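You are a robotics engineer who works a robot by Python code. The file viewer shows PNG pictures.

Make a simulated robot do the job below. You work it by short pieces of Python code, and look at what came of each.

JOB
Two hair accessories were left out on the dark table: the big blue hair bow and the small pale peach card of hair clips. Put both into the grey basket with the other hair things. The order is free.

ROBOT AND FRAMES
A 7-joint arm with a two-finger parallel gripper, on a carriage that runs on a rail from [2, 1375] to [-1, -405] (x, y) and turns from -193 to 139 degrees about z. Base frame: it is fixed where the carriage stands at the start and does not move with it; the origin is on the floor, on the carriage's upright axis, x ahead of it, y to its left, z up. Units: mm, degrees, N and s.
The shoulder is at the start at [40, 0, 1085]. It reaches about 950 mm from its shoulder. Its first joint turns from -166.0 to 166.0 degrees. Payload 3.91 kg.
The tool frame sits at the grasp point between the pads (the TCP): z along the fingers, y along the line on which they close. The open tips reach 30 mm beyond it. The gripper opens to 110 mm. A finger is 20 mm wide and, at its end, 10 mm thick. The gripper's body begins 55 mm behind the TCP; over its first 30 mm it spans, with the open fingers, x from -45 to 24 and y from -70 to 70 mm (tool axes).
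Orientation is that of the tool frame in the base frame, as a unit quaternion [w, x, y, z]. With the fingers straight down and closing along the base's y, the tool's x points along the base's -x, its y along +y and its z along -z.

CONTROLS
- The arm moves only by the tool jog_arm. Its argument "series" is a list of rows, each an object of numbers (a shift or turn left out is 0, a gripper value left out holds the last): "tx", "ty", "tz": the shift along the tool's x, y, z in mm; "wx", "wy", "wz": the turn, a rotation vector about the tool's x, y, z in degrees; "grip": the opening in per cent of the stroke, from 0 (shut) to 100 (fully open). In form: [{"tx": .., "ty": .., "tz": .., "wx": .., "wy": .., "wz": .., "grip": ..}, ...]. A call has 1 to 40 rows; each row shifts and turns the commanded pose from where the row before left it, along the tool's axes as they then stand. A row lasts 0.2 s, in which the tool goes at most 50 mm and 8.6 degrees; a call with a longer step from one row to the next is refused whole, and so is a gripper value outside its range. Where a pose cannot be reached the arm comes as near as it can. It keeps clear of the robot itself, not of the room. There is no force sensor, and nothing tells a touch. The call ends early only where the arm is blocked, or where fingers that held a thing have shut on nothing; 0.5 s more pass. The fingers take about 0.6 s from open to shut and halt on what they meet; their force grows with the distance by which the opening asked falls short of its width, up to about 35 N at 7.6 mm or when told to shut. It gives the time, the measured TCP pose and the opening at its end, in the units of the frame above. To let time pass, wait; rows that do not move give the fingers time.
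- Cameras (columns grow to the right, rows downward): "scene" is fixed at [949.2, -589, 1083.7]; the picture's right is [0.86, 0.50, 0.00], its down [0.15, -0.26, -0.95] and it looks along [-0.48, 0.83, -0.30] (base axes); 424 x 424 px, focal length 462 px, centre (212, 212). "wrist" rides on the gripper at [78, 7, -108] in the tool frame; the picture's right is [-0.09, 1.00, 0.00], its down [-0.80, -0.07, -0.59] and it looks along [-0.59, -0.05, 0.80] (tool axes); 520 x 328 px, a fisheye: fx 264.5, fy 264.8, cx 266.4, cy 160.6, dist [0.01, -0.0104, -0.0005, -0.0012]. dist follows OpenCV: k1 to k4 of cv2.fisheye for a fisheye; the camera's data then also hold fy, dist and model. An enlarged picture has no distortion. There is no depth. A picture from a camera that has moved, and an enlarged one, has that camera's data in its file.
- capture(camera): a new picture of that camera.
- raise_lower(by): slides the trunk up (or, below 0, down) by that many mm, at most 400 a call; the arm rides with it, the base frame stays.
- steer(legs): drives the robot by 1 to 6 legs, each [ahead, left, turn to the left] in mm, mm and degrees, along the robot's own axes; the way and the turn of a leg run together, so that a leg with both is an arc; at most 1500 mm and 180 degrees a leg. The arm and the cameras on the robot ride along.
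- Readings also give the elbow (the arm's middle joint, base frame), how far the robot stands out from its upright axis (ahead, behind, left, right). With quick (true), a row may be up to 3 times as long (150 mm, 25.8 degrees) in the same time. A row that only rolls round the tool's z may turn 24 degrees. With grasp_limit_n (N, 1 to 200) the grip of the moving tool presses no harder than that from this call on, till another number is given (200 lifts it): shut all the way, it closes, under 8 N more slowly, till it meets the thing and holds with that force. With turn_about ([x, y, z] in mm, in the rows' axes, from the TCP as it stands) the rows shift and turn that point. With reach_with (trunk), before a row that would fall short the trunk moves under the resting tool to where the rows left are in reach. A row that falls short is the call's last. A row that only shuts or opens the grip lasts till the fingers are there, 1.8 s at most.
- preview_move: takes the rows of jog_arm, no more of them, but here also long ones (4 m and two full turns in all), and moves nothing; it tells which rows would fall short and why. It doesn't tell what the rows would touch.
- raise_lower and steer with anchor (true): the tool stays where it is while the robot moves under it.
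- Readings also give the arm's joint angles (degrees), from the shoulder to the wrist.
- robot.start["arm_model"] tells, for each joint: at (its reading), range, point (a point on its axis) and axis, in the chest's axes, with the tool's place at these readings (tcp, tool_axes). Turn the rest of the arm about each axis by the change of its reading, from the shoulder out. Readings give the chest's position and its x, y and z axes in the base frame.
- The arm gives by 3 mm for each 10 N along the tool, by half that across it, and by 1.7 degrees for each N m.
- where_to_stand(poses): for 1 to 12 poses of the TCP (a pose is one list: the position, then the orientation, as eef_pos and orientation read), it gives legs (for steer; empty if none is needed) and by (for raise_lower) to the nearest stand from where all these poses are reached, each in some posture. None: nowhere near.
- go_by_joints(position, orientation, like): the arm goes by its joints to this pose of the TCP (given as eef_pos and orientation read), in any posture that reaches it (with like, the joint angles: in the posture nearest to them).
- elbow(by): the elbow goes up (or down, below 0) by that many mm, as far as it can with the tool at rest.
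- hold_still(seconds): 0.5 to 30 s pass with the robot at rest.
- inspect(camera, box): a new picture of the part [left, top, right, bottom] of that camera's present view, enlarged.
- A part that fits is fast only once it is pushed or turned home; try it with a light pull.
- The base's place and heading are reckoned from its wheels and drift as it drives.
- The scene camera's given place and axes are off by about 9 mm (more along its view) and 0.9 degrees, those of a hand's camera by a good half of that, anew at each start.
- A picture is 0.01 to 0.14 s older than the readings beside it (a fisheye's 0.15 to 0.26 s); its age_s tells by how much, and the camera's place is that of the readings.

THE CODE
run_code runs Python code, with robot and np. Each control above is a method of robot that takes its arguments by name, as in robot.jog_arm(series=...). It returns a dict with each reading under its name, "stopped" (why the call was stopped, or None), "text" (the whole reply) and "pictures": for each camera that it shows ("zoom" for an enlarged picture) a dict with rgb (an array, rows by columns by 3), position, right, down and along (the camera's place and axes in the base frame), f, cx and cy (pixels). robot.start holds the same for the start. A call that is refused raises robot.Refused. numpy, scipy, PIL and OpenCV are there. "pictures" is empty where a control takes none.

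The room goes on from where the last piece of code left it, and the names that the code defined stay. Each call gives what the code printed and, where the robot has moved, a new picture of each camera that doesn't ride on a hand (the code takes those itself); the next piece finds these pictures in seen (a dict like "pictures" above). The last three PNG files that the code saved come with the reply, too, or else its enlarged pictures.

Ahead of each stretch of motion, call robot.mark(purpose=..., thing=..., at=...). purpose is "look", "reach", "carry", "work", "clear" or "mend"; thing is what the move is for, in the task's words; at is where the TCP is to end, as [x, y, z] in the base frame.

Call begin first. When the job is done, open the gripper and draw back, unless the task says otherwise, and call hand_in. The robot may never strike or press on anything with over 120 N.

Request:
begin()

```text
The code runs in /workdir/runs/start0.
time: 0.0
eef_pos: [526.3, -109.7, 1094.5]
orientation: [0.0, 0.0, 1.0, 0.0]
finger_gap: 109.8
joint angles: [-1.6, 19.9, -18.0, 98.2, 6.8, 63.0, -18.5]
elbow: [202.7, -10.3, 1427.4]
trunk travel left (down, up): [-530.0, 60.0]
robot x, y, heading: [0.2, 0.6, -0.3]
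stands out: [577.0, 209.0, 1585.0, 615.0]
chest position: [-0.5, 0.4, 1084.7]
chest axes: [[1.0, 0.0, 0.0], [0.0, 1.0, 0.0], [0.0, 0.0, 1.0]]
at 0 s; pictures: scene
```

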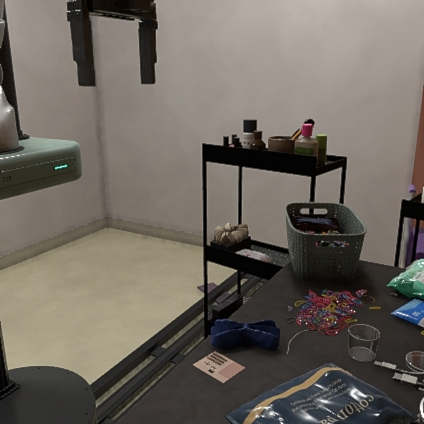

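```python
from PIL import Image
s=robot.start
print({k:v for k,v in s.items() if k not in('pictures',)})
def save(p,n,scale=1):
    im=Image.fromarray(p['rgb'])
    if scale!=1: im=im.resize((int(im.width*scale),int(im.height*scale)),Image.LANCZOS)
    im.save(n)
def meta(p): return {k:v for k,v in p.items() if k!='rgb'}
sc=s['pictures']['scene']; print(meta(sc))
r=robot.capture(camera='wrist'); w0=r['pictures']['wrist']; print(meta(w0)); save(w0,'w0.png',2)
r=robot.inspect(camera='scene',box=[180,290,300,410]); z1=r['pictures']['zoom']; print(meta(z1), z1['rgb'].shape); save(z1,'z1.png')
r=robot.inspect(camera='scene',box=[265,180,385,300]); z2=r['pictures']['zoom']; print(meta(z2)); save(z2,'z2.png')
```

```text
{'stopped': None, 'text': 'time: 0.0\neef_pos: [526.3, -109.7, 1094.5]\norientation: [0.0, 0.0, 1.0, 0.0]\nfinger_gap: 109.8\njoint angles: [-1.6, 19.9, -18.0, 98.2, 6.8, 63.0, -18.5]\nelbow: [202.7, -10.3, 1427.4]\ntrunk travel left (down, up): [-530.0, 60.0]\nrobot x, y, heading: [0.2, 0.6, -0.3]\nstands out: [577.0, 209.0, 1585.0, 615.0]\nchest position: [-0.5, 0.4, 1084.7]\nchest axes: [[1.0, 0.0, 0.0], [0.0, 1.0, 0.0], [0.0, 0.0, 1.0]]', 'time': 0.0, 'eef_pos': [526.3, -109.7, 1094.5], 'orientation': [0.0, 0.0, 1.0, 0.0], 'finger_gap': 109.8, 'joint angles': [-1.6, 19.9, -18.0, 98.2, 6.8, 63.0, -18.5], 'elbow': [202.7, -10.3, 1427.4], 'trunk travel left (down, up)': [-530.0, 60.0], 'robot x, y, heading': [0.2, 0.6, -0.3], 'stands out': [577.0, 209.0, 1585.0, 615.0], 'chest position': [-0.5, 0.4, 1084.7], 'chest axes': [[1.0, 0.0, 0.0], [0.0, 1.0, 0.0], [0.0, 0.0, 1.0]], 'arm_model': {'at': [-1.62, 19.88, -18.0, 98.22, 6.78, 62.96, -18.46], 'range': [[-164.0, 164.0], [-84.0, 118.0], [-147.0, 147.0], [2.0, 147.0], [-164.0, 164.0], [-115.0, 115.0], [-172.0,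 172.0]], 'point': [[40.0, 0.0, -160.0], [40.0, 0.0, 0.0], [78.8, 1.1, 107.2], [203.3, -7.1, 345.1], [318.2, -40.7, 326.2], [525.1, -109.7, 214.9], [525.1, -109.7, 144.9]], 'axis': [[0.0, 0.0, -1.0], [-0.0283, 0.9996, 0.0], [0.34, 0.0096, 0.9404], [0.2635, 0.9589, -0.1051], [0.8449, -0.282, -0.4546], [0.3166, 0.9485, 0.0001], [0.0, 0.0001, -1.0]], 'slides': [False, False, False, False, False, False, False], 'tcp': [525.1, -109.7, 9.9], 'tool_axes': [[-1.0, -0.0001, 0.0], [-0.0001, 1.0, 0.0001], [0.0, 0.0001, -1.0]]}}
{'position': array([ 949.2, -589. , 1083.7]), 'right': array([0.8647, 0.5023, 0.    ]), 'down': array([ 0.1498, -0.2579, -0.9545]), 'along': array([-0.4794,  0.8253, -0.2983]), 'f': 462.5, 'cx': 212.0, 'cy': 212.0, 'age_s': 0.1}
{'position': array([ 446.7, -103.6, 1203.4]), 'right': array([0.0868, 0.9962, 0.0011]), 'down': array([ 0.8006, -0.0705,  0.595 ]), 'along': array([ 0.5929, -0.0508, -0.8037]), 'f': 264.5, 'cx': 266.4, 'cy': 160.6, 'fy': 264.8, 'dist': array([ 0.01  , -0.0104, -0.0005, -0.0012]), 'model': 'fisheye', 'age_s': 0.2}
{'position': array([ 949.2, -589. , 1083.7]), 'right': array([0.8647, 0.5023, 0.    ]), 'down': array([ 0.1498, -0.2579, -0.9545]), 'along': array([-0.4794,  0.8253, -0.2983]), 'f': 1634.3, 'cx': 113.1, 'cy': -275.6, 'age_s': 0.1} (424, 424, 3)
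{'position': array([ 949.2, -589. , 1083.7]), 'right': array([0.8647, 0.5023, 0.    ]), 'down': array([ 0.1498, -0.2579, -0.9545]), 'along': array([-0.4794,  0.8253, -0.2983]), 'f': 1634.3, 'cx': -187.3, 'cy': 113.1, 'age_s': 0.1}
at 0 s; pictures: w0.png, z1.png, z2.png
```

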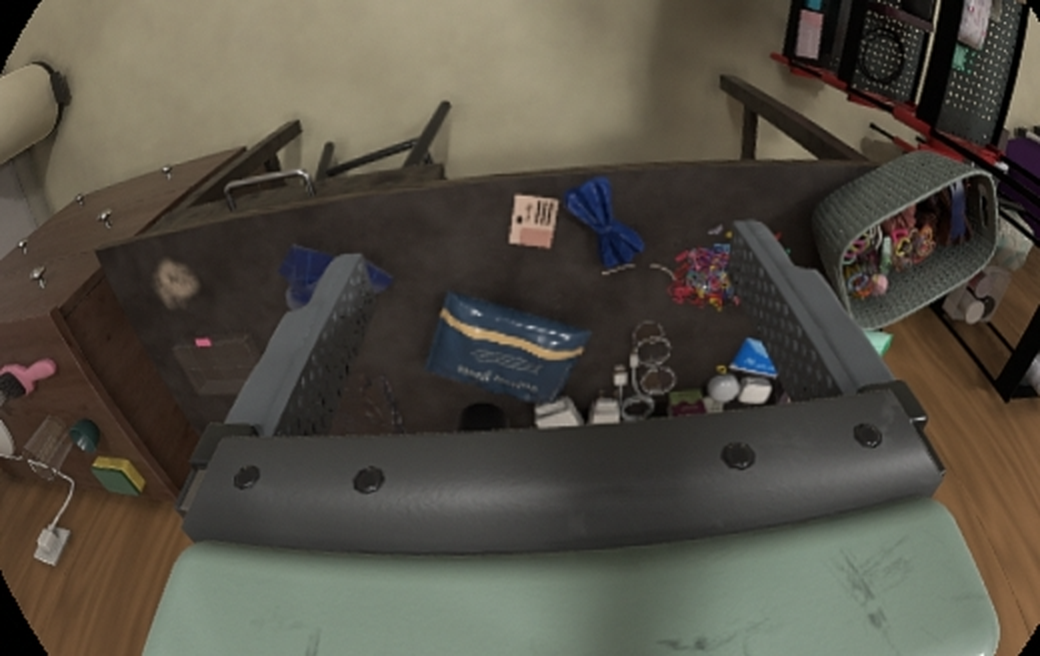

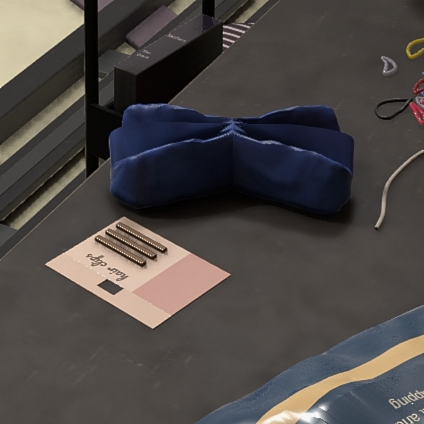

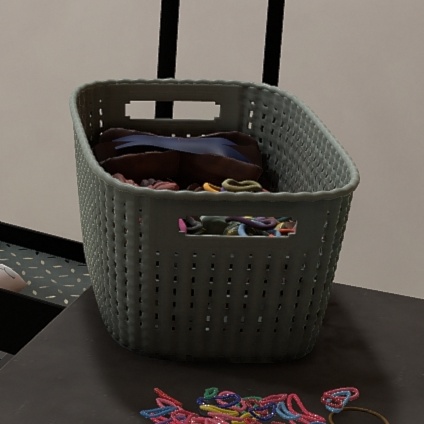

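```python
r=robot.inspect(camera='wrist',box=[240,70,335,150]); wz1=r['pictures']['zoom']; print(meta(wz1), wz1['rgb'].shape); save(wz1,'wz1.png',2)
r=robot.inspect(camera='wrist',box=[395,60,515,180]); wz2=r['pictures']['zoom']; print(meta(wz2), wz2['rgb'].shape); save(wz2,'wz2.png',2)
r=robot.inspect(camera='scene',box=[185,333,255,403]); z3=r['pictures']['zoom']; print(meta(z3)); save(z3,'z3.png',2)
```

```text
{'position': array([ 446.7, -103.6, 1203.4]), 'right': array([0.0868, 0.9962, 0.0011]), 'down': array([ 0.8006, -0.0705,  0.595 ]), 'along': array([ 0.5929, -0.0508, -0.8037]), 'f': 1367.7, 'cx': 142.4, 'cy': 536.3, 'age_s': 0.2} (520, 520, 3)
{'position': array([ 446.7, -103.6, 1203.4]), 'right': array([0.0868, 0.9962, 0.0011]), 'down': array([ 0.8006, -0.0705,  0.595 ]), 'along': array([ 0.5929, -0.0508, -0.8037]), 'f': 536.4, 'cx': -283.6, 'cy': 393.4, 'age_s': 0.2} (520, 520, 3)
{'position': array([ 949.2, -589. , 1083.7]), 'right': array([0.8647, 0.5023, 0.    ]), 'down': array([ 0.1498, -0.2579, -0.9545]), 'along': array([-0.4794,  0.8253, -0.2983]), 'f': 2801.7, 'cx': 163.5, 'cy': -732.9, 'age_s': 0.1}
at 0 s; pictures: wz1.png, wz2.png, z3.png
```

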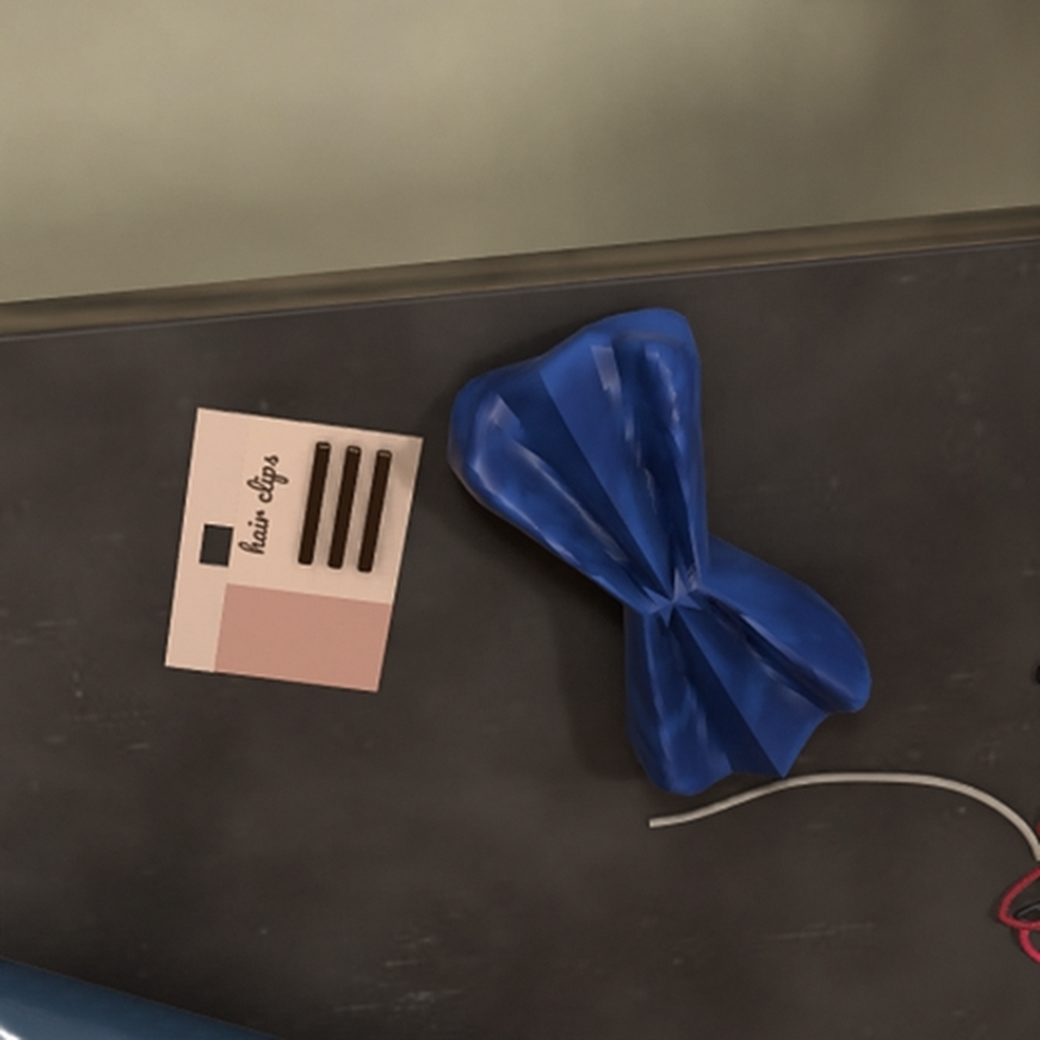

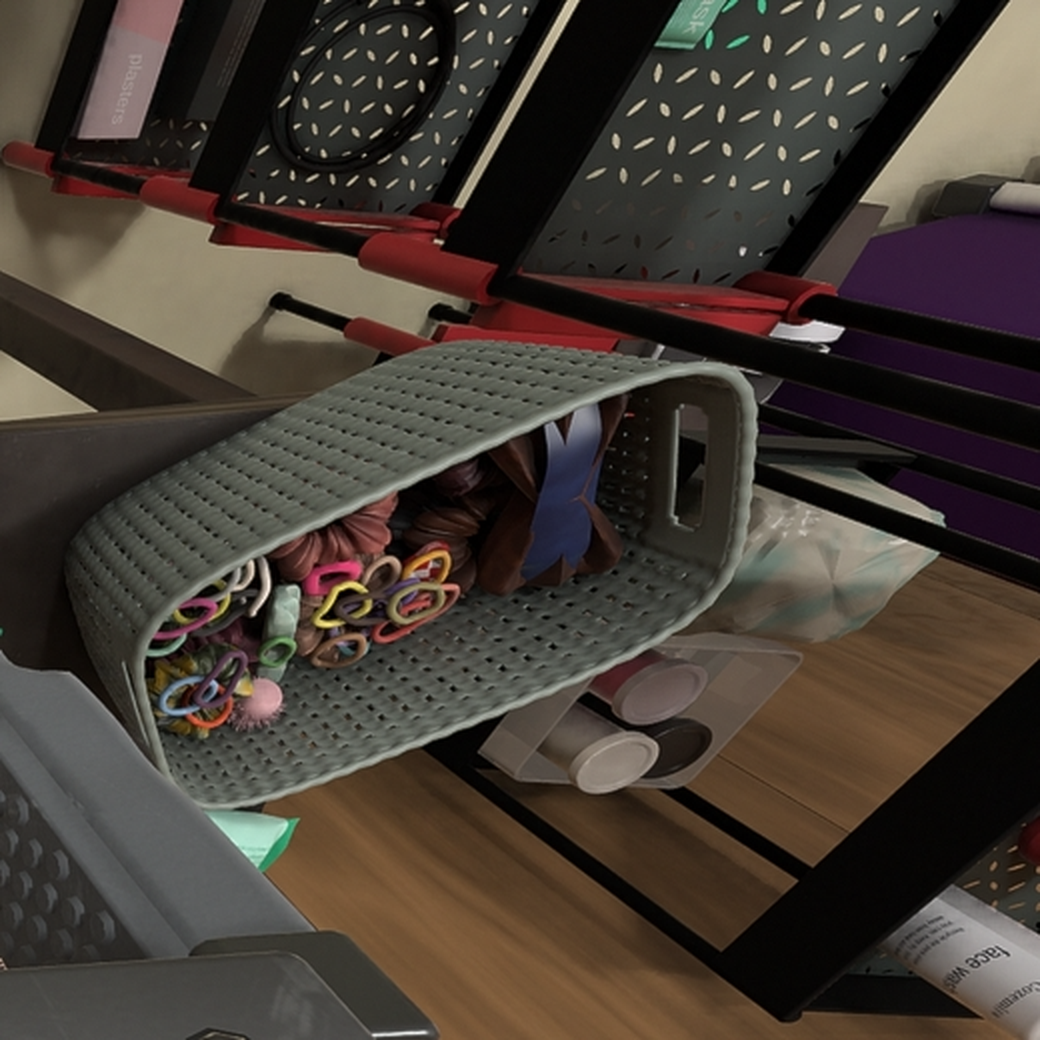

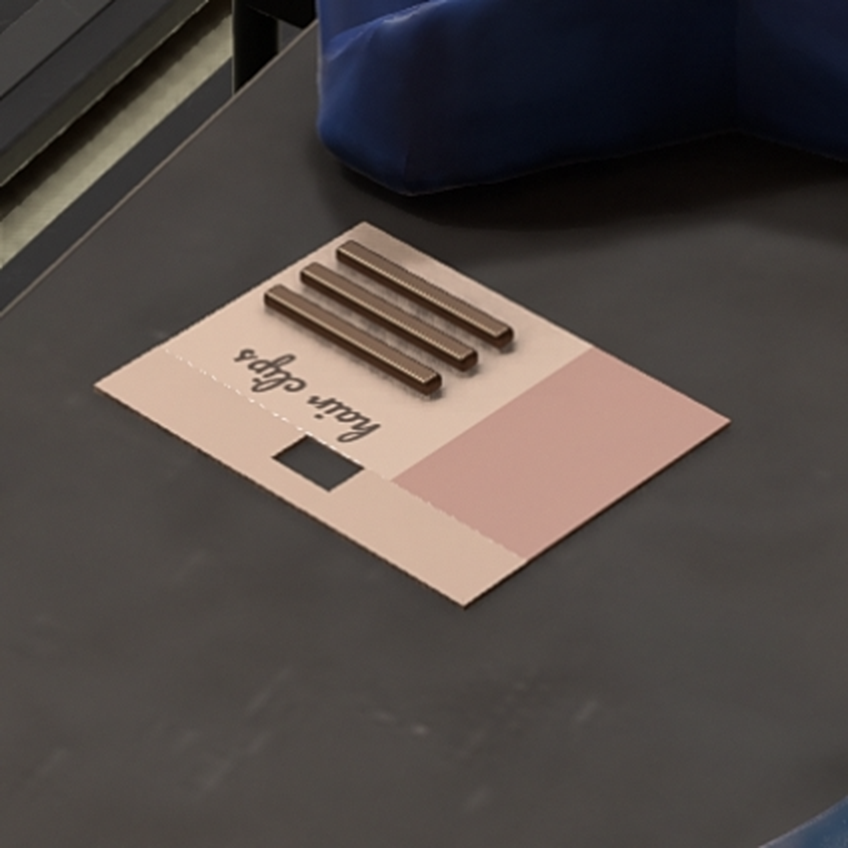

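```python
import cv2
def ray(p,u,v,sc=1):
    u=(u+0.5)/sc-0.5 if sc!=1 else u; v=(v+0.5)/sc-0.5 if sc!=1 else v
    if p.get('model')=='fisheye':
        K=np.array([[p['f'],0,p['cx']],[0,p['fy'],p['cy']],[0,0,1.]])
        x,y=cv2.fisheye.undistortPoints(np.array([[[u,v]]],float),K,np.array(p['dist'],float))[0,0]
    else:
        x=(u-p['cx'])/p['f']; y=(v-p['cy'])/p['f']
    d=x*np.array(p['right'])+y*np.array(p['down'])+np.array(p['along'])
    return np.array(p['position'],float),d/np.linalg.norm(d)
def tri(*rs):
    A=np.zeros((3,3));b=np.zeros(3)
    for o,d in rs:
        M=np.eye(3)-np.outer(d,d);A+=M;b+=M@o
    X=np.linalg.solve(A,b)
    return X,[float(np.linalg.norm(np.cross(X-o,d))) for o,d in rs]
def onz(r,z):
    o,d=r; return o+d*(z-o[2])/d[2]
def proj(p,X,sc=1):
    D=np.array(X,float)-p['position']; c=np.array([D@p['right'],D@p['down'],D@p['along']])
    if p.get('model')=='fisheye':
        K=np.array([[p['f'],0,p['cx']],[0,p['fy'],p['cy']],[0,0,1.]])
        uv=cv2.fisheye.distortPoints(np.array([[c[:2]/c[2]]]),K,np.array(p['dist'],float))[0,0]
    else: uv=np.array([p['cx']+p['f']*c[0]/c[2],p['cy']+p['f']*c[1]/c[2]])
    return (uv+0.5)*sc-0.5
np.set_printoptions(precision=1,suppress=True)
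cw=[(198,407),(423,437),(377,691),(165,665)]; cs=[(95,387),(362,222),(730,421),(465,605)]
C=[]
for a,b in zip(cw,cs):
    X,e=tri(ray(wz1,*a,2),ray(z3,*b,2)); C.append(X); print(X,e)
C=np.array(C); print([np.linalg.norm(C[i]-C[(i+1)%4]) for i in range(4)])
print('clips')
for a,b in [((323,444),(270,288)),((304,561),(436,376)),((385,452),(343,244)),((365,569),(508,331))]:
    print(tri(ray(wz1,*a,2),ray(z3,*b,2)))
print('bow centre',tri(ray(wz1,675,602,2),ray(z1,233,126)))
print('string end',tri(ray(wz1,651,824,2),ray(z1,377,228)))
```

```text
[ 657.1 -138.3  698.8] [0.21111052942327557, 0.21111052942318068]
[667.1 -95.2 698.4] [0.020613477904256057, 0.02061347790428429]
[ 721.7 -108.1  699.2] [0.25488544961422854, 0.25488544961404286]
[ 711.6 -151.1  699.8] [0.07351404451131789, 0.07351404451119814]
[np.float64(44.23288168753227), np.float64(56.111151543665926), np.float64(44.19673725688062), np.float64(56.082622773904724)]
clips
(array([ 665.9, -114.7,  700.7]), [0.1168153465432015, 0.11681534654308136])
(array([ 690.5, -120.3,  701.1]), [0.3673754853469446, 0.3673754853468427])
(array([ 668.7, -102.7,  700.4]), [0.08180493786992696, 0.0818049378700836])
(array([ 693.4, -108.3,  700.7]), [0.19418281676635443, 0.19418281676651922])
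bow centre (array([693.5, -49.3, 724.1]), [0.5048135133905725, 0.5048135133906634])
string end (array([758.8, -51.7, 699.1]), [0.4405237768253488, 0.4405237768252795])
at 0 s; pictures: none, as the robot has not moved
```

```python
save(z2,'z2.png',2)
r=robot.inspect(camera='scene',box=[60,0,170,110]); z4=r['pictures']['zoom']; save(z4,'z4.png',2)
r=robot.inspect(camera='scene',box=[190,100,424,334]); z5=r['pictures']['zoom']; save(z5,'z5.png',2)
# far handle hole corners
for a,b in [((679,405),(125,101)),((672,525),(220,102))]:
    print(tri(ray(wz2,*a,2),ray(z2,*b)))
for a in [(0,338),(1039,238)]: print('edge',onz(ray(wz1,*a,2),699))
for a in [(450,440),(470,380),(660,308),(695,330),(707,570),(625,605),(635,750),(685,795),(785,775),(870,700),(840,615)]:
    print(a,onz(ray(wz1,*a,2),715))
```

```text
(array([619.4, 372.3, 778.7]), [2.0468213847667167, 2.0468213847667753])
(array([672.2, 400.5, 778.3]), [2.5838767738529715, 2.583876773852956])
edge [ 639.7 -174.7  699. ]
edge [637.4  22.  699. ]
(450, 440) [660.9 -90.4 715. ]
(470, 380) [649.3 -86.  715. ]
(660, 308) [638.5 -50.5 715. ]
(695, 330) [643.2 -44.1 715. ]
(707, 570) [692.3 -41.7 715. ]
(625, 605) [698.4 -57.8 715. ]
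(635, 750) [731.4 -56.2 715. ]
(685, 795) [743. -46. 715.]
(785, 775) [740.  -25.5 715. ]
(870, 700) [724.   -8.8 715. ]
(840, 615) [704.3 -15.4 715. ]
at 0 s; pictures: z2.png, z4.png, z5.png
```

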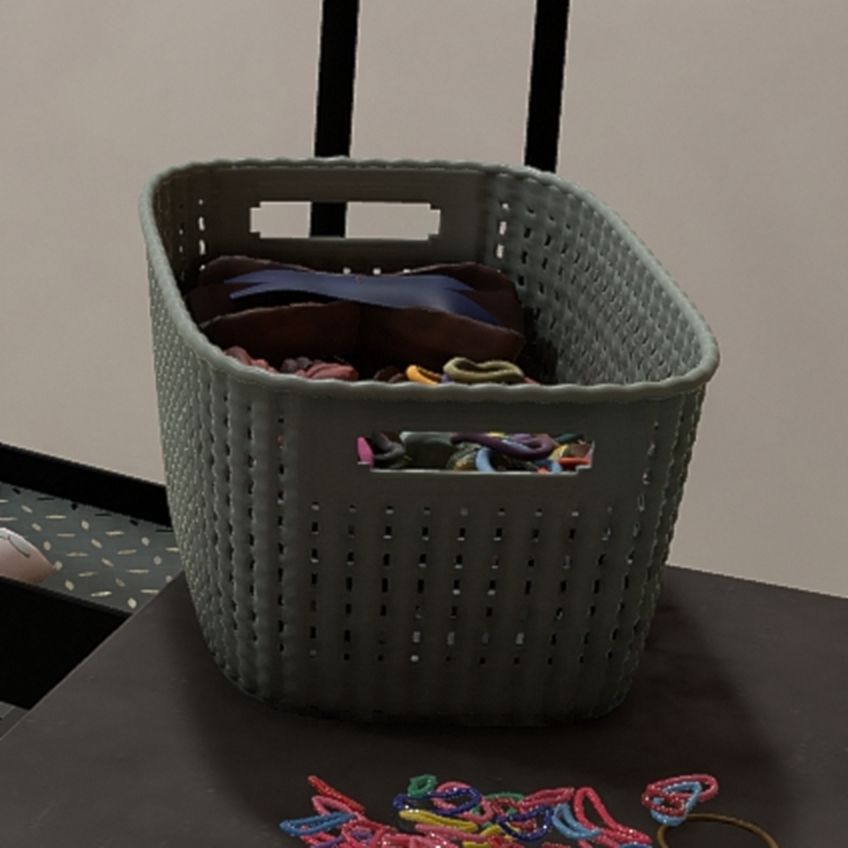

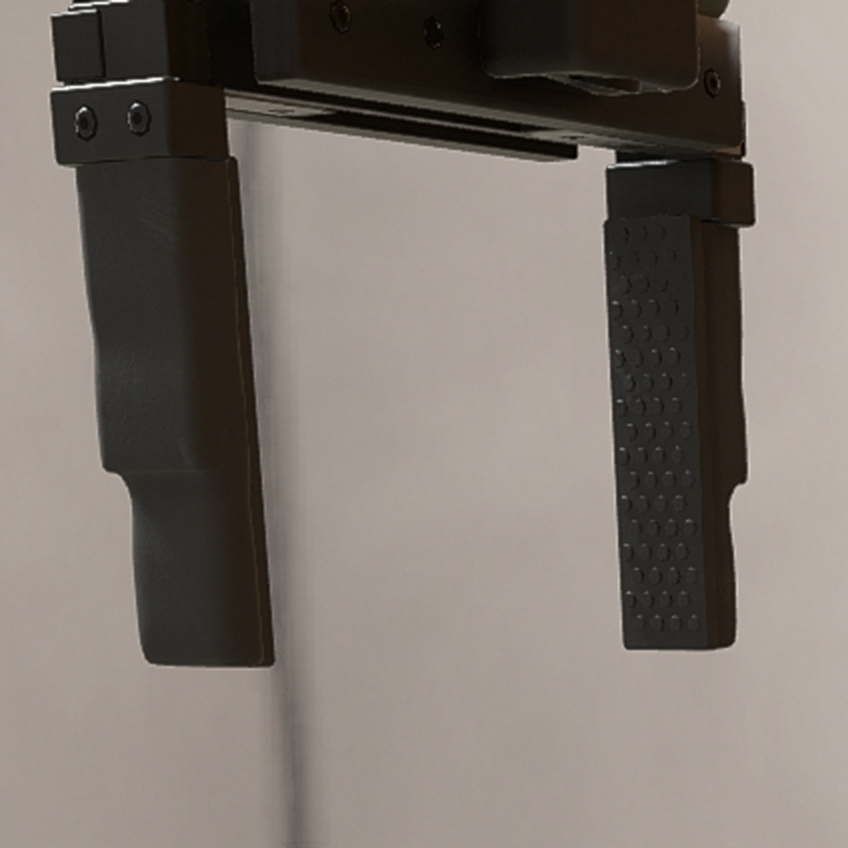

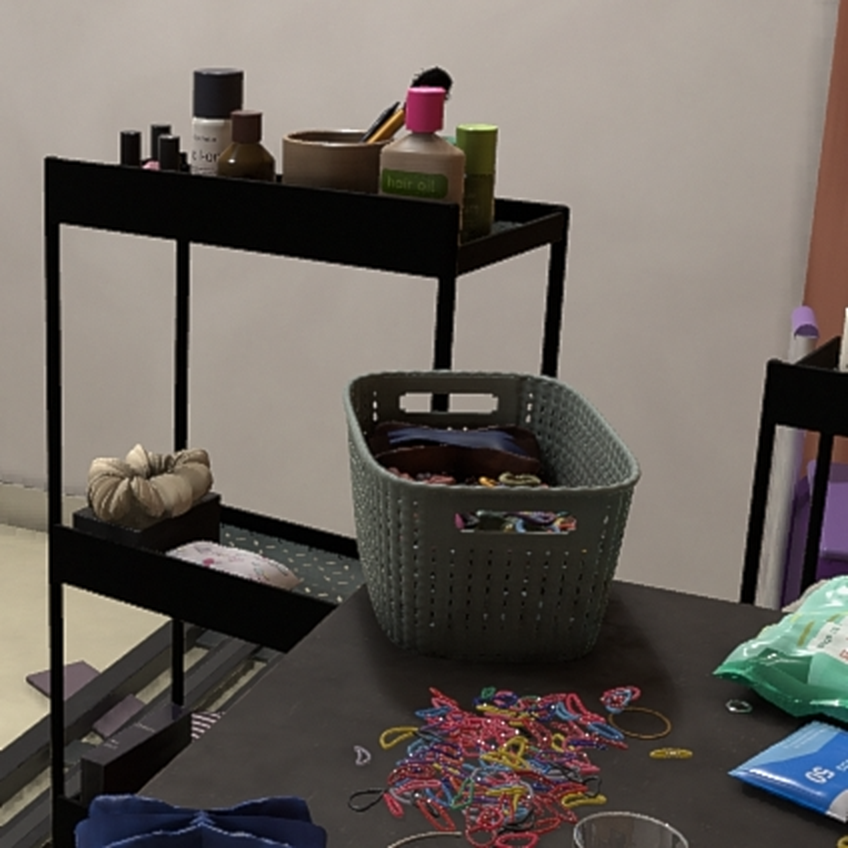

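```python
rs=[(146,195),(165,170),(220,161),(330,160),(450,166),(530,173),(590,198),(650,265),(700,325),(712,358),(690,380),(620,390),(480,393),(340,388),(260,376),(205,350),(170,295),(152,240)]
rw=[(140,655),(160,615),(230,570),(400,478),(560,405),(650,375),(710,368),(745,390),(750,450),(742,540),(720,590),(660,635),(520,700),(380,755),(270,795),(210,806),(170,785),(150,730)]
from scipy.spatial import cKDTree
def dens(P):
    Q=np.vstack([P,P[:1]]); return np.vstack([np.linspace(Q[i],Q[i+1],30) for i in range(len(P))])
for z in range(785,830,5):
    A=np.array([onz(ray(z2,*a,2),z) for a in rs]);B=np.array([onz(ray(wz2,*a,2),z) for a in rw])
    print(z,cKDTree(dens(B)).query(A)[0].mean(),cv2.minAreaRect(A[:,:2].astype('f4')),cv2.minAreaRect(B[:,:2].astype('f4')))
print('olive band',tri(ray(wz2,417,600,2),ray(z2,484,368,2)))
print('purple band',tri(ray(wz2,222,680,2),ray(z2,503,442,2)))
print('blue top',tri(ray(wz2,570,497,2),ray(z2,358,286,2)))
# trolley posts: vertical lines
def vtri(r1,r2):
    (o1,d1),(o2,d2)=r1,r2
    t=np.linalg.solve(np.array([d1[:2],-d2[:2]]).T,o2[:2]-o1[:2]); return o1+t[0]*d1,o2+t[1]*d2
print('post',vtri(ray(wz2,800,375,2),ray(z5,448,205,2)))
print('post2',vtri(ray(wz2,900,320,2),ray(z5,560,207,2)))
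# finger tips
for X in [(526.3+10,-109.7-55,1064.5),(526.3-10,-109.7+55,1064.5),(526.3+10,-109.7+55,1064.5)]: print(proj(z4,X,2), proj(w0,X,2))
```

```text
785 10.474849544763607 ((686.5040893554688, 321.01300048828125), (144.88983154296875, 220.2075653076172), 27.79454803466797) ((699.246337890625, 306.8280029296875), (147.67506408691406, 226.41583251953125), 27.513431549072266)
790 4.625564956450496 ((690.9014892578125, 305.7801818847656), (142.4644775390625, 216.52145385742188), 27.79456329345703) ((696.2283935546875, 301.92327880859375), (145.91033935546875, 223.71005249023438), 27.513442993164062)
795 4.232504243708237 ((695.2987670898438, 290.5472717285156), (140.03916931152344, 212.8353729248047), 27.79453468322754) ((693.2103271484375, 297.0185546875), (144.14556884765625, 221.00433349609375), 27.51344871520996)
800 10.408201930063656 ((699.696044921875, 275.3143310546875), (137.6138153076172, 209.14927673339844), 27.7945499420166) ((690.1923828125, 292.1138000488281), (142.3808135986328, 218.2986297607422), 27.51346206665039)
805 16.657749586711656 ((704.093505859375, 260.08148193359375), (135.18849182128906, 205.46315002441406), 27.794527053833008) ((687.1744384765625, 287.2091064453125), (140.61605834960938, 215.59288024902344), 27.513471603393555)
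810 22.66074932160936 ((708.4907836914062, 244.84861755371094), (132.7631072998047, 201.77708435058594), 27.79454231262207) ((684.1564331054688, 282.3043212890625), (138.8512725830078, 212.8871307373047), 27.51348114013672)
815 28.903845438967704 ((712.8880615234375, 229.61569213867188), (130.33779907226562, 198.09095764160156), 27.794574737548828) ((681.1383666992188, 277.399658203125), (137.08648681640625, 210.18138122558594), 27.51343536376953)
820 34.82223810731141 ((717.285400390625, 214.38279724121094), (127.91242218017578, 194.40492248535156), 27.79453468322754) ((678.1203002929688, 272.4948425292969), (135.3217315673828, 207.47564697265625), 27.513442993164062)
825 40.92848338859263 ((721.6826782226562, 199.14990234375), (125.48713684082031, 190.71876525878906), 27.794559478759766) ((675.1024169921875, 267.5901794433594), (133.5570068359375, 204.7699432373047), 27.51345443725586)
olive band (array([710.5, 329.8, 754.1]), [0.2174955359099026, 0.2174955359099734])
purple band (array([739.4, 246.1, 764.5]), [0.7363730298927433, 0.7363730298929273])
blue top (array([660.5, 364.6, 761.8]), [0.8108618524632141, 0.8108618524630619])
post (array([620.5, 443.3, 750.6]), array([620.5, 443.3, 887.5]))
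post2 (array([644.9, 629.2, 623.8]), array([644.9, 629.2, 858.5]))
[245.8 650.2] [370.8 301.5]
[594.8 630.3] [715.5 220.2]
[681.9 631.9] [709.8 276.7]
at 0 s; pictures: none, as the robot has not moved
```

```python
from scipy.spatial.transform import Rotation as Rot, Slerp
from scipy.interpolate import PchipInterpolator
print('trolley near corners',onz(ray(z5,50,157,2),888),onz(ray(z5,456,205,2),888))
R0=np.diag([-1.,1,-1])
def Ryaw(y): return Rot.from_euler('z',y,degrees=True).as_matrix()@R0
def q2R(q): return Rot.from_quat([q[1],q[2],q[3],q[0]]).as_matrix()
def R2q(R): q=Rot.from_matrix(R).as_quat(); return [q[3],q[0],q[1],q[2]]
cmd={'p':np.array(s['eef_pos']),'R':q2R(s['orientation']),'g':100.}
def bez(P,n=400):
    P=np.array(P,float); t=np.linspace(0,1,n)[:,None,None]; Q=np.repeat(P[None],n,0)
    while Q.shape[1]>1: Q=Q[:,:-1]*(1-t)+Q[:,1:]*t
    return Q[:,0]
def plan(ctrl,R=None,g=None,n=None,vmax=42,rspan=(0,1),gspan=(0,1)):
    pts=bez([cmd['p']]+list(ctrl)); L=np.r_[0,np.cumsum(np.linalg.norm(np.diff(pts,axis=0),axis=1))]
    R=cmd['R'] if R is None else R
    ang=np.degrees(Rot.from_matrix(cmd['R'].T@R).magnitude())
    if n is None: n=int(max(2,np.ceil(L[-1]*1.5/vmax),np.ceil(ang*1.5/7/(rspan[1]-rspan[0]))))
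    sl=Slerp([0,1],Rot.from_matrix([cmd['R'],R]))
    rows=[];p=cmd['p'].copy();Rc=cmd['R'].copy()
    for i in range(1,n+1):
        t=i/n;u=t*t*(3-2*t)
        pn=np.array([np.interp(u*L[-1],L,pts[:,k]) for k in range(3)])
        Rn=sl(np.clip((u-rspan[0])/(rspan[1]-rspan[0]),0,1)).as_matrix()
        d=Rc.T@(pn-p);w=Rot.from_matrix(Rc.T@Rn).as_rotvec(degrees=True)
        row=dict(tx=d[0],ty=d[1],tz=d[2],wx=w[0],wy=w[1],wz=w[2])
        if g is not None: row['grip']=cmd['g']+(g-cmd['g'])*np.clip((u-gspan[0])/(gspan[1]-gspan[0]),0,1)
        rows.append({k:float(v) for k,v in row.items()});p=pn;Rc=Rn
    return rows,dict(p=p,R=Rc,g=cmd['g'] if g is None else g)
def go(ctrl,kw={},**k):
    global last
    rows,end=plan(ctrl,**k)
    last=robot.jog_arm(series=rows,**kw); cmd.update(end)
    print(len(rows),'rows; stopped:',last['stopped'],'cmd',cmd['p'],'meas',last['eef_pos'],last['orientation'],'gap',last['finger_gap'],last['joint angles'])
    return last
def longrows(poses):
    p=cmd['p'];Rc=cmd['R'];rows=[]
    for pn,Rn in poses:
        pn=np.array(pn,float);d=Rc.T@(pn-p);w=Rot.from_matrix(Rc.T@Rn).as_rotvec(degrees=True)
        rows.append({k:float(v) for k,v in dict(tx=d[0],ty=d[1],tz=d[2],wx=w[0],wy=w[1],wz=w[2]).items()});p=pn;Rc=Rn
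    return rows
print(robot.preview_move(series=longrows([((693,-49,800),Ryaw(25)),((693,-49,733),Ryaw(25)),((693,-49,880),Ryaw(25)),((694,298,880),Ryaw(27.6)),((694,298,785),Ryaw(27.6)),((694,298,880),Ryaw(27.6)),((689,-123,800),Ryaw(-13)),((689,-123,728),Ryaw(-13))]))['text'])
```

```text
trolley near corners [301.6 480.7 888. ] [625.7 443.3 888. ]
every row is in reach
at 0 s; pictures: scene
```

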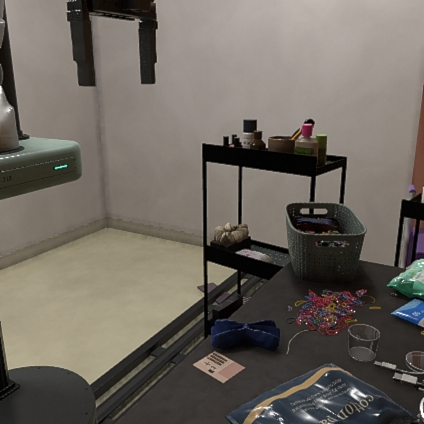

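```python
robot.mark(purpose='reach',thing='big blue hair bow',at=[693,-49,733])
go([(680,-54,980),(693,-49,880),(693,-49,790)],R=Ryaw(25),g=60,rspan=(0,0.85))
w1=robot.capture(camera='wrist')['pictures']['wrist']; save(w1,'w1.png',2)
wz3=robot.inspect(camera='wrist',box=[120,20,340,240])['pictures']['zoom']; save(wz3,'wz3.png',2); print(meta(wz3))
z6=robot.inspect(camera='scene',box=[180,260,310,390])['pictures']['zoom']; save(z6,'z6.png',2)
st1=last
```

```text
14 rows; stopped: None cmd [693. -49. 790.] meas [692.1, -52.2, 790.6] [-0.001, -0.217, 0.976, -0.001] gap 67.1 [1.1, 65.8, -6.2, 66.3, 7.5, 48.5, -33.7]
{'position': array([618.4, -77.8, 898.7]), 'right': array([-0.3,  0.9, -0. ]), 'down': array([0.8, 0.3, 0.6]), 'along': array([ 0.6,  0.2, -0.8]), 'f': 514.5, 'cx': 356.8, 'cy': 341.9, 'age_s': 0.207}
at 3 s; pictures: scene, w1.png, wz3.png, z6.png
```

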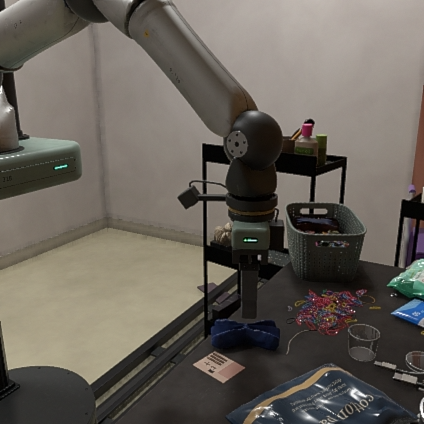

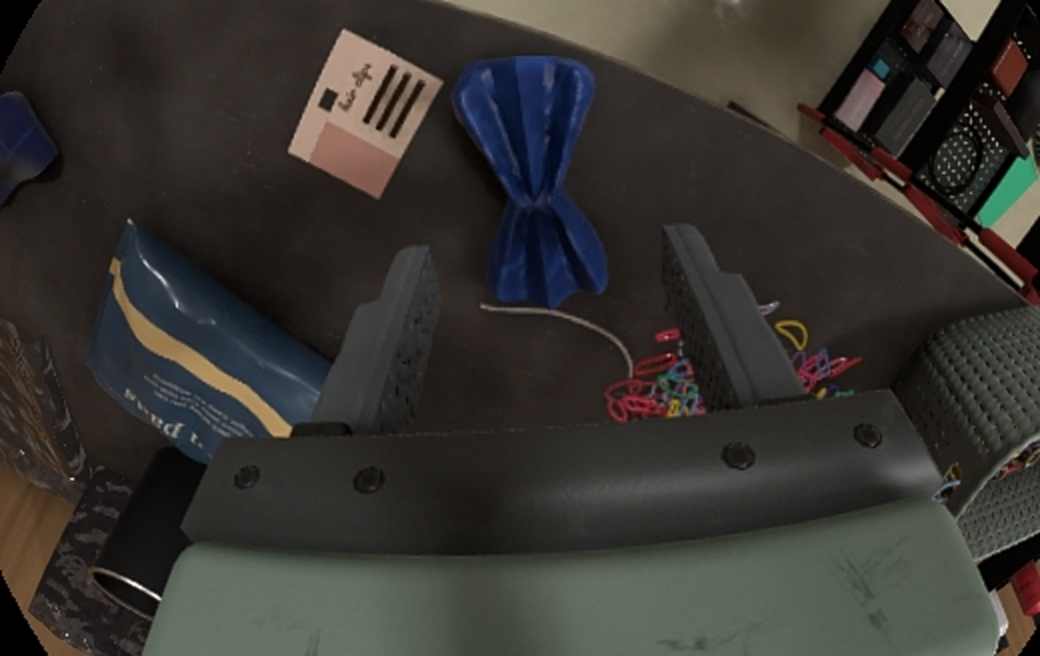

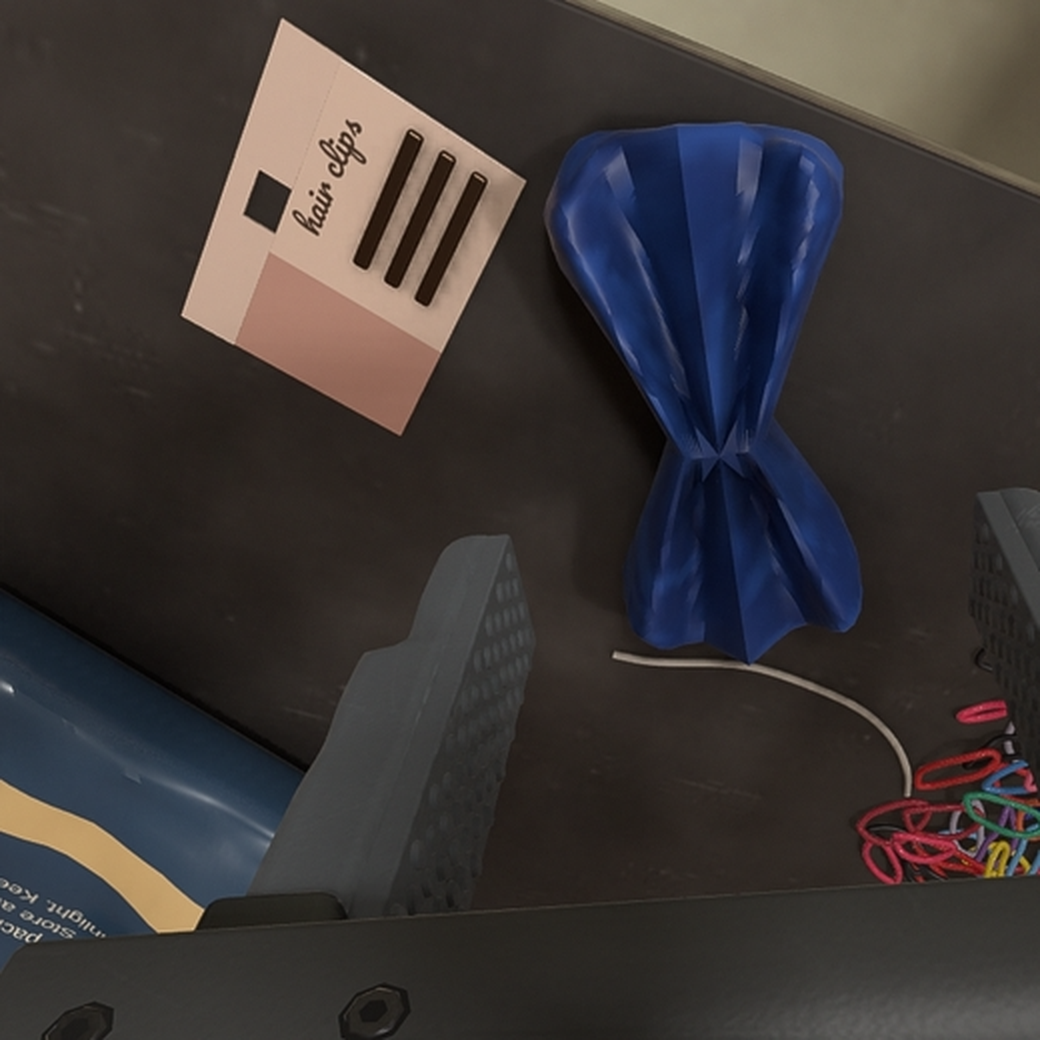

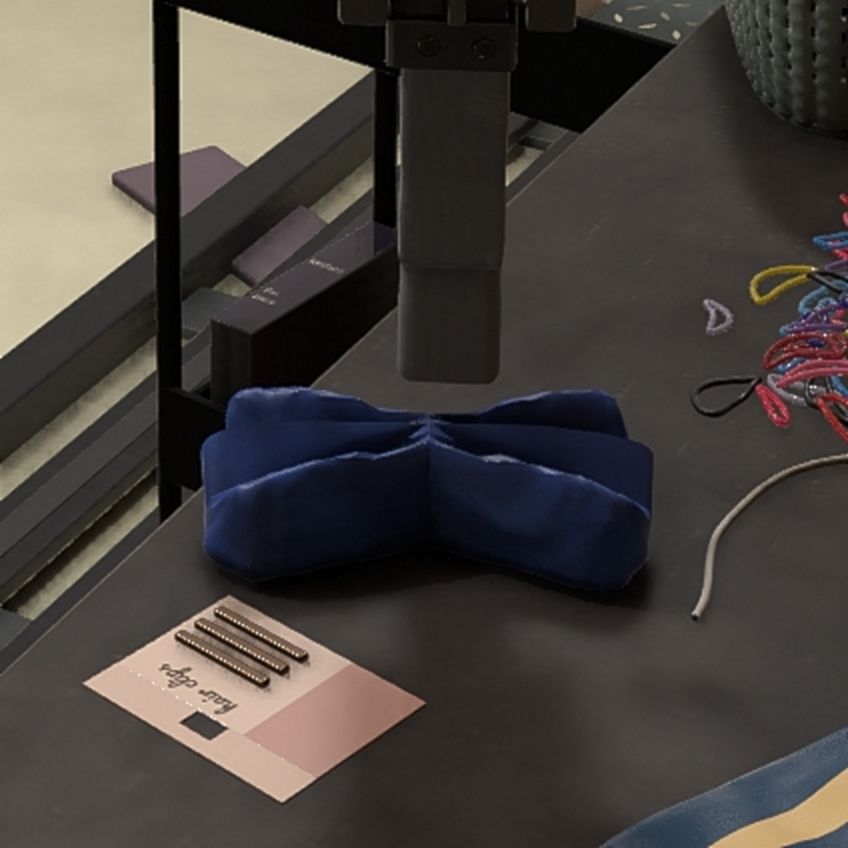

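```python
print(last['text'])
r=robot.capture(camera='scene'); print(r['text'])
c3=[(282,18),(526,181),(400,435),(181,316)]
for a,b,c in zip(cw,cs,c3):
    print(tri(ray(wz1,*a,2),ray(z3,*b,2),ray(wz3,*c,2)), tri(ray(wz1,*a,2),ray(wz3,*c,2))[0], onz(ray(wz3,*c,2),699))
print('bow',tri(ray(wz1,675,602,2),ray(z1,233,126),ray(wz3,718,458,2)),onz(ray(wz3,718,458,2),724))
p=np.array(last['eef_pos']);R=q2R(last['orientation']);g=last['finger_gap']/2
for t in [(10,-g,30),(-10,-g,30),(10,g,30),(-10,g,30),(10,-g-10,30),(-10,-g-10,30)]:
    print(t,proj(wz3,p+R@t,2),proj(z6,p+R@t,2))
```

```text
time: 3.2
eef_pos: [692.1, -52.2, 790.6]
orientation: [-0.001, -0.217, 0.976, -0.001]
finger_gap: 67.1
joint angles: [1.1, 65.8, -6.2, 66.3, 7.5, 48.5, -33.7]
elbow: [402.2, -10.2, 1209.5]
joints allow a turn about the tool's z of: [230.0, -170.0]
trunk travel left (down, up): [-530.0, 60.0]
robot x, y, heading: [0.2, 0.6, -0.3]
stands out: [744.0, 209.0, 1585.0, 615.0]
chest position: [-0.6, 0.4, 1084.7]
chest axes: [[1.0, 0.0, 0.0], [0.0, 1.0, 0.0], [0.0, 0.0, 1.0]]
taken
(array([ 655.8, -138.9,  699.2]), [1.0462739865797317, 1.6741060273905948, 2.641743267437173]) [ 652.  -137.3  709.6] [ 653.5 -140.2  699. ]
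(array([665.9, -95.8, 698.5]), [1.2124043811961729, 1.287375782386249, 2.44424161267927]) [660.1 -95.4 714.3] [663.6 -96.9 699. ]
(array([ 720.8, -108.7,  699. ]), [1.3575266244844133, 0.8822944108728641, 2.219789776486972]) [ 711.4 -107.5  716.1] [ 718.7 -109.8  699. ]
(array([ 710.6, -151.7,  699.8]), [1.1891462348766686, 1.1376528051058783, 2.2792990075479707]) [ 705.7 -149.9  708.9] [ 709.  -153.2  699. ]
bow (array([692.8, -49.7, 723.7]), [1.4426671011539005, 0.43514240104766244, 1.8701234579031039]) [690.9 -50.9 724. ]
(10, -33.55, 30) [476.9 520.2] [373.2 361.3]
(-10, -33.55, 30) [505.2 631.8] [469.1 365.9]
(10, 33.55, 30) [930.4 482.5] [384.  213.4]
(-10, 33.55, 30) [926.1 599.4] [471.  217.2]
(10, -43.55, 30) [411.1 525.6] [371.4 386. ]
(-10, -43.55, 30) [444.  636.5] [468.8 390.7]
at 3 s; pictures: none, as the robot has not moved
```

```python
from scipy.optimize import least_squares
def pose(st): return np.array(st['eef_pos'],float),q2R(st['orientation'])
def corr(p,x,st=None):
    q=dict(p)
    if st is None:
        dR=Rot.from_rotvec(x[9:12],degrees=True).as_matrix(); dp=x[6:9]
    else:
        _,R=pose(st); dR=R@Rot.from_rotvec(x[3:6],degrees=True).as_matrix()@R.T; dp=R@x[0:3]
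    q['position']=p['position']+dp
    for k in('right','down','along'): q[k]=dR@p[k]
    return q
obs=[] # (pic, state or None, name, uv, scale)
for i in range(4):
    obs+=[(wz1,s,f'c{i}',cw[i],2),(z3,None,f'c{i}',cs[i],2),(wz3,st1,f'c{i}',c3[i],2)]
obs+=[(wz1,s,'bow',(675,602),2),(z6,None,'bow',(430,425),2),(wz3,st1,'bow',(718,458),2),
      (wz1,s,'str',(651,824),2),(z6,None,'str',(695,616),2),(wz3,st1,'str',(613,656),2),
      (wz2,s,'olive',(417,600),2),(z2,None,'olive',(484,368),2),(wz2,s,'purple',(222,680),2),(z2,None,'purple',(503,442),2)]
fix=[] # (pic,state or None, world point, uv)
def tp(st,t): p,R=pose(st); return p+R@np.array(t,float)
g=33.55
fix+=[(wz3,st1,tp(st1,(10,-g,30)),(509,535)),(wz3,st1,tp(st1,(-10,-g,30)),(536,640)),(wz3,st1,tp(st1,(10,g,30)),(977,493)),(wz3,st1,tp(st1,(-10,g,30)),(969,612))]
fix+=[(z6,None,tp(st1,(10,-g-10,30)),(399,380)),(z6,None,tp(st1,(-10,-g-10,30)),(498,385))]
fix+=[(z4,None,tp(s,(-10,-54.9,30)),(274,666)),(z4,None,tp(s,(10,54.9,30)),(624,648)),(z4,None,tp(s,(-10,54.9,30)),(708,649))]
fix+=[(w0,s,tp(s,(10,-54.9,30)),(361,254)),(w0,s,tp(s,(10,54.9,30)),(734,221))]
def bundle():
    names=sorted({o[2] for o in obs})
    X0=[tri(*[ray(o[0],*o[3],o[4]) for o in obs if o[2]==n])[0] for n in names]
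    def res(x):
        r=[x[0:3]/3.5,x[3:6]/0.35,x[6:9]/6,x[9:12]/0.55]
        for p,st,n,uv,sc in obs:
            o,d=ray(corr(p,x,st),*uv,sc); i=names.index(n); r.append(np.cross(x[12+3*i:15+3*i]-o,d)/(0.7 if n[0]=='c' else 1.2))
        for p,st,X,uv in fix:
            o,d=ray(corr(p,x,st),*uv,2); r.append(np.cross(X-o,d)/(1.0 if st is None else 0.5))
        return np.concatenate(r)
    sol=least_squares(res,np.r_[np.zeros(12),np.ravel(X0)])
    sd=np.sqrt(np.diag(np.linalg.inv(sol.jac.T@sol.jac)))
    with np.printoptions(precision=2): print(sol.x[:12],'cost',sol.cost); print(np.linalg.norm(sol.fun[12:].reshape(-1,3),axis=1))
    P={n:sol.x[12+3*i:15+3*i] for i,n in enumerate(names)}
    for i,n in enumerate(names): print(n,P[n],sd[12+3*i:15+3*i])
    return sol.x[:12],P
xc,P=bundle()
```

```text
[-0.77 -4.88  4.56 -0.09  0.14  0.34  1.59 -5.42  0.01 -0.02  0.4   0.2 ] cost 19.106292978193764
[0.32 0.55 0.82 0.27 0.51 0.63 0.19 0.08 0.26 0.41 0.13 0.44 0.45 0.08
 0.43 0.29 0.17 0.44 0.06 0.06 0.16 0.16 1.57 1.92 1.58 1.28 0.75 1.15
 0.83 0.69 0.45 3.19 2.24]
bow [690.2 -55.9 726.4] [0.9 0.9 1.5]
c0 [ 653.9 -143.1  699.6] [0.6 0.7 1.1]
c1 [ 664.1 -100.8  699.7] [0.6 0.6 1.1]
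c2 [ 718.1 -113.6  699.7] [0.7 0.6 1.1]
c3 [ 708.1 -155.9  699.9] [0.7 0.7 1. ]
olive [708.2 316.5 757.8] [1.8 2.8 2.5]
purple [736.7 234.8 767.2] [1.6 2.2 2.1]
str [755.1 -58.3 700.2] [1.  0.9 1.5]
at 3 s; pictures: none, as the robot has not moved
```

```python
cmd['p']=np.array(last['eef_pos'])
robot.mark(purpose='reach',thing='big blue hair bow',at=[690.2,-55.7,734])
go([(690.2,-55.7,770),(690.2,-55.7,734)],n=5)
last=robot.jog_arm(series=[{'grip':0}],grasp_limit_n=12); cmd['g']=0; print(last['text'])
w2=robot.capture(camera='wrist')['pictures']['wrist']; save(w2,'w2.png',2)
z7=robot.inspect(camera='scene',box=[180,260,310,390])['pictures']['zoom']; save(z7,'z7.png',2)
wz4=robot.inspect(camera='wrist',box=[80,20,300,240])['pictures']['zoom']; save(wz4,'wz4.png',2)
st2=last
```

```text
5 rows; stopped: None cmd [690.2 -55.7 734. ] meas [689.3, -51.5, 733.1] [-0.001, -0.217, 0.976, -0.001] gap 67.1 [1.6, 71.9, -5.7, 63.6, 7.5, 45.0, -33.7]
time: 9.2
eef_pos: [689.3, -51.4, 733.4]
orientation: [-0.001, -0.217, 0.976, -0.001]
finger_gap: 14.0
joint angles: [1.6, 71.9, -5.7, 63.6, 7.5, 45.0, -33.7]
elbow: [413.9, -12.5, 1166.4]
joints allow a turn about the tool's z of: [230.0, -170.0]
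trunk travel left (down, up): [-530.0, 60.0]
robot x, y, heading: [0.2, 0.6, -0.3]
stands out: [742.0, 209.0, 1585.0, 615.0]
chest position: [-0.6, 0.4, 1084.7]
chest axes: [[1.0, 0.0, 0.0], [0.0, 1.0, 0.0], [0.0, 0.0, 1.0]]
at 9 s; pictures: scene, w2.png, z7.png, wz4.png
```

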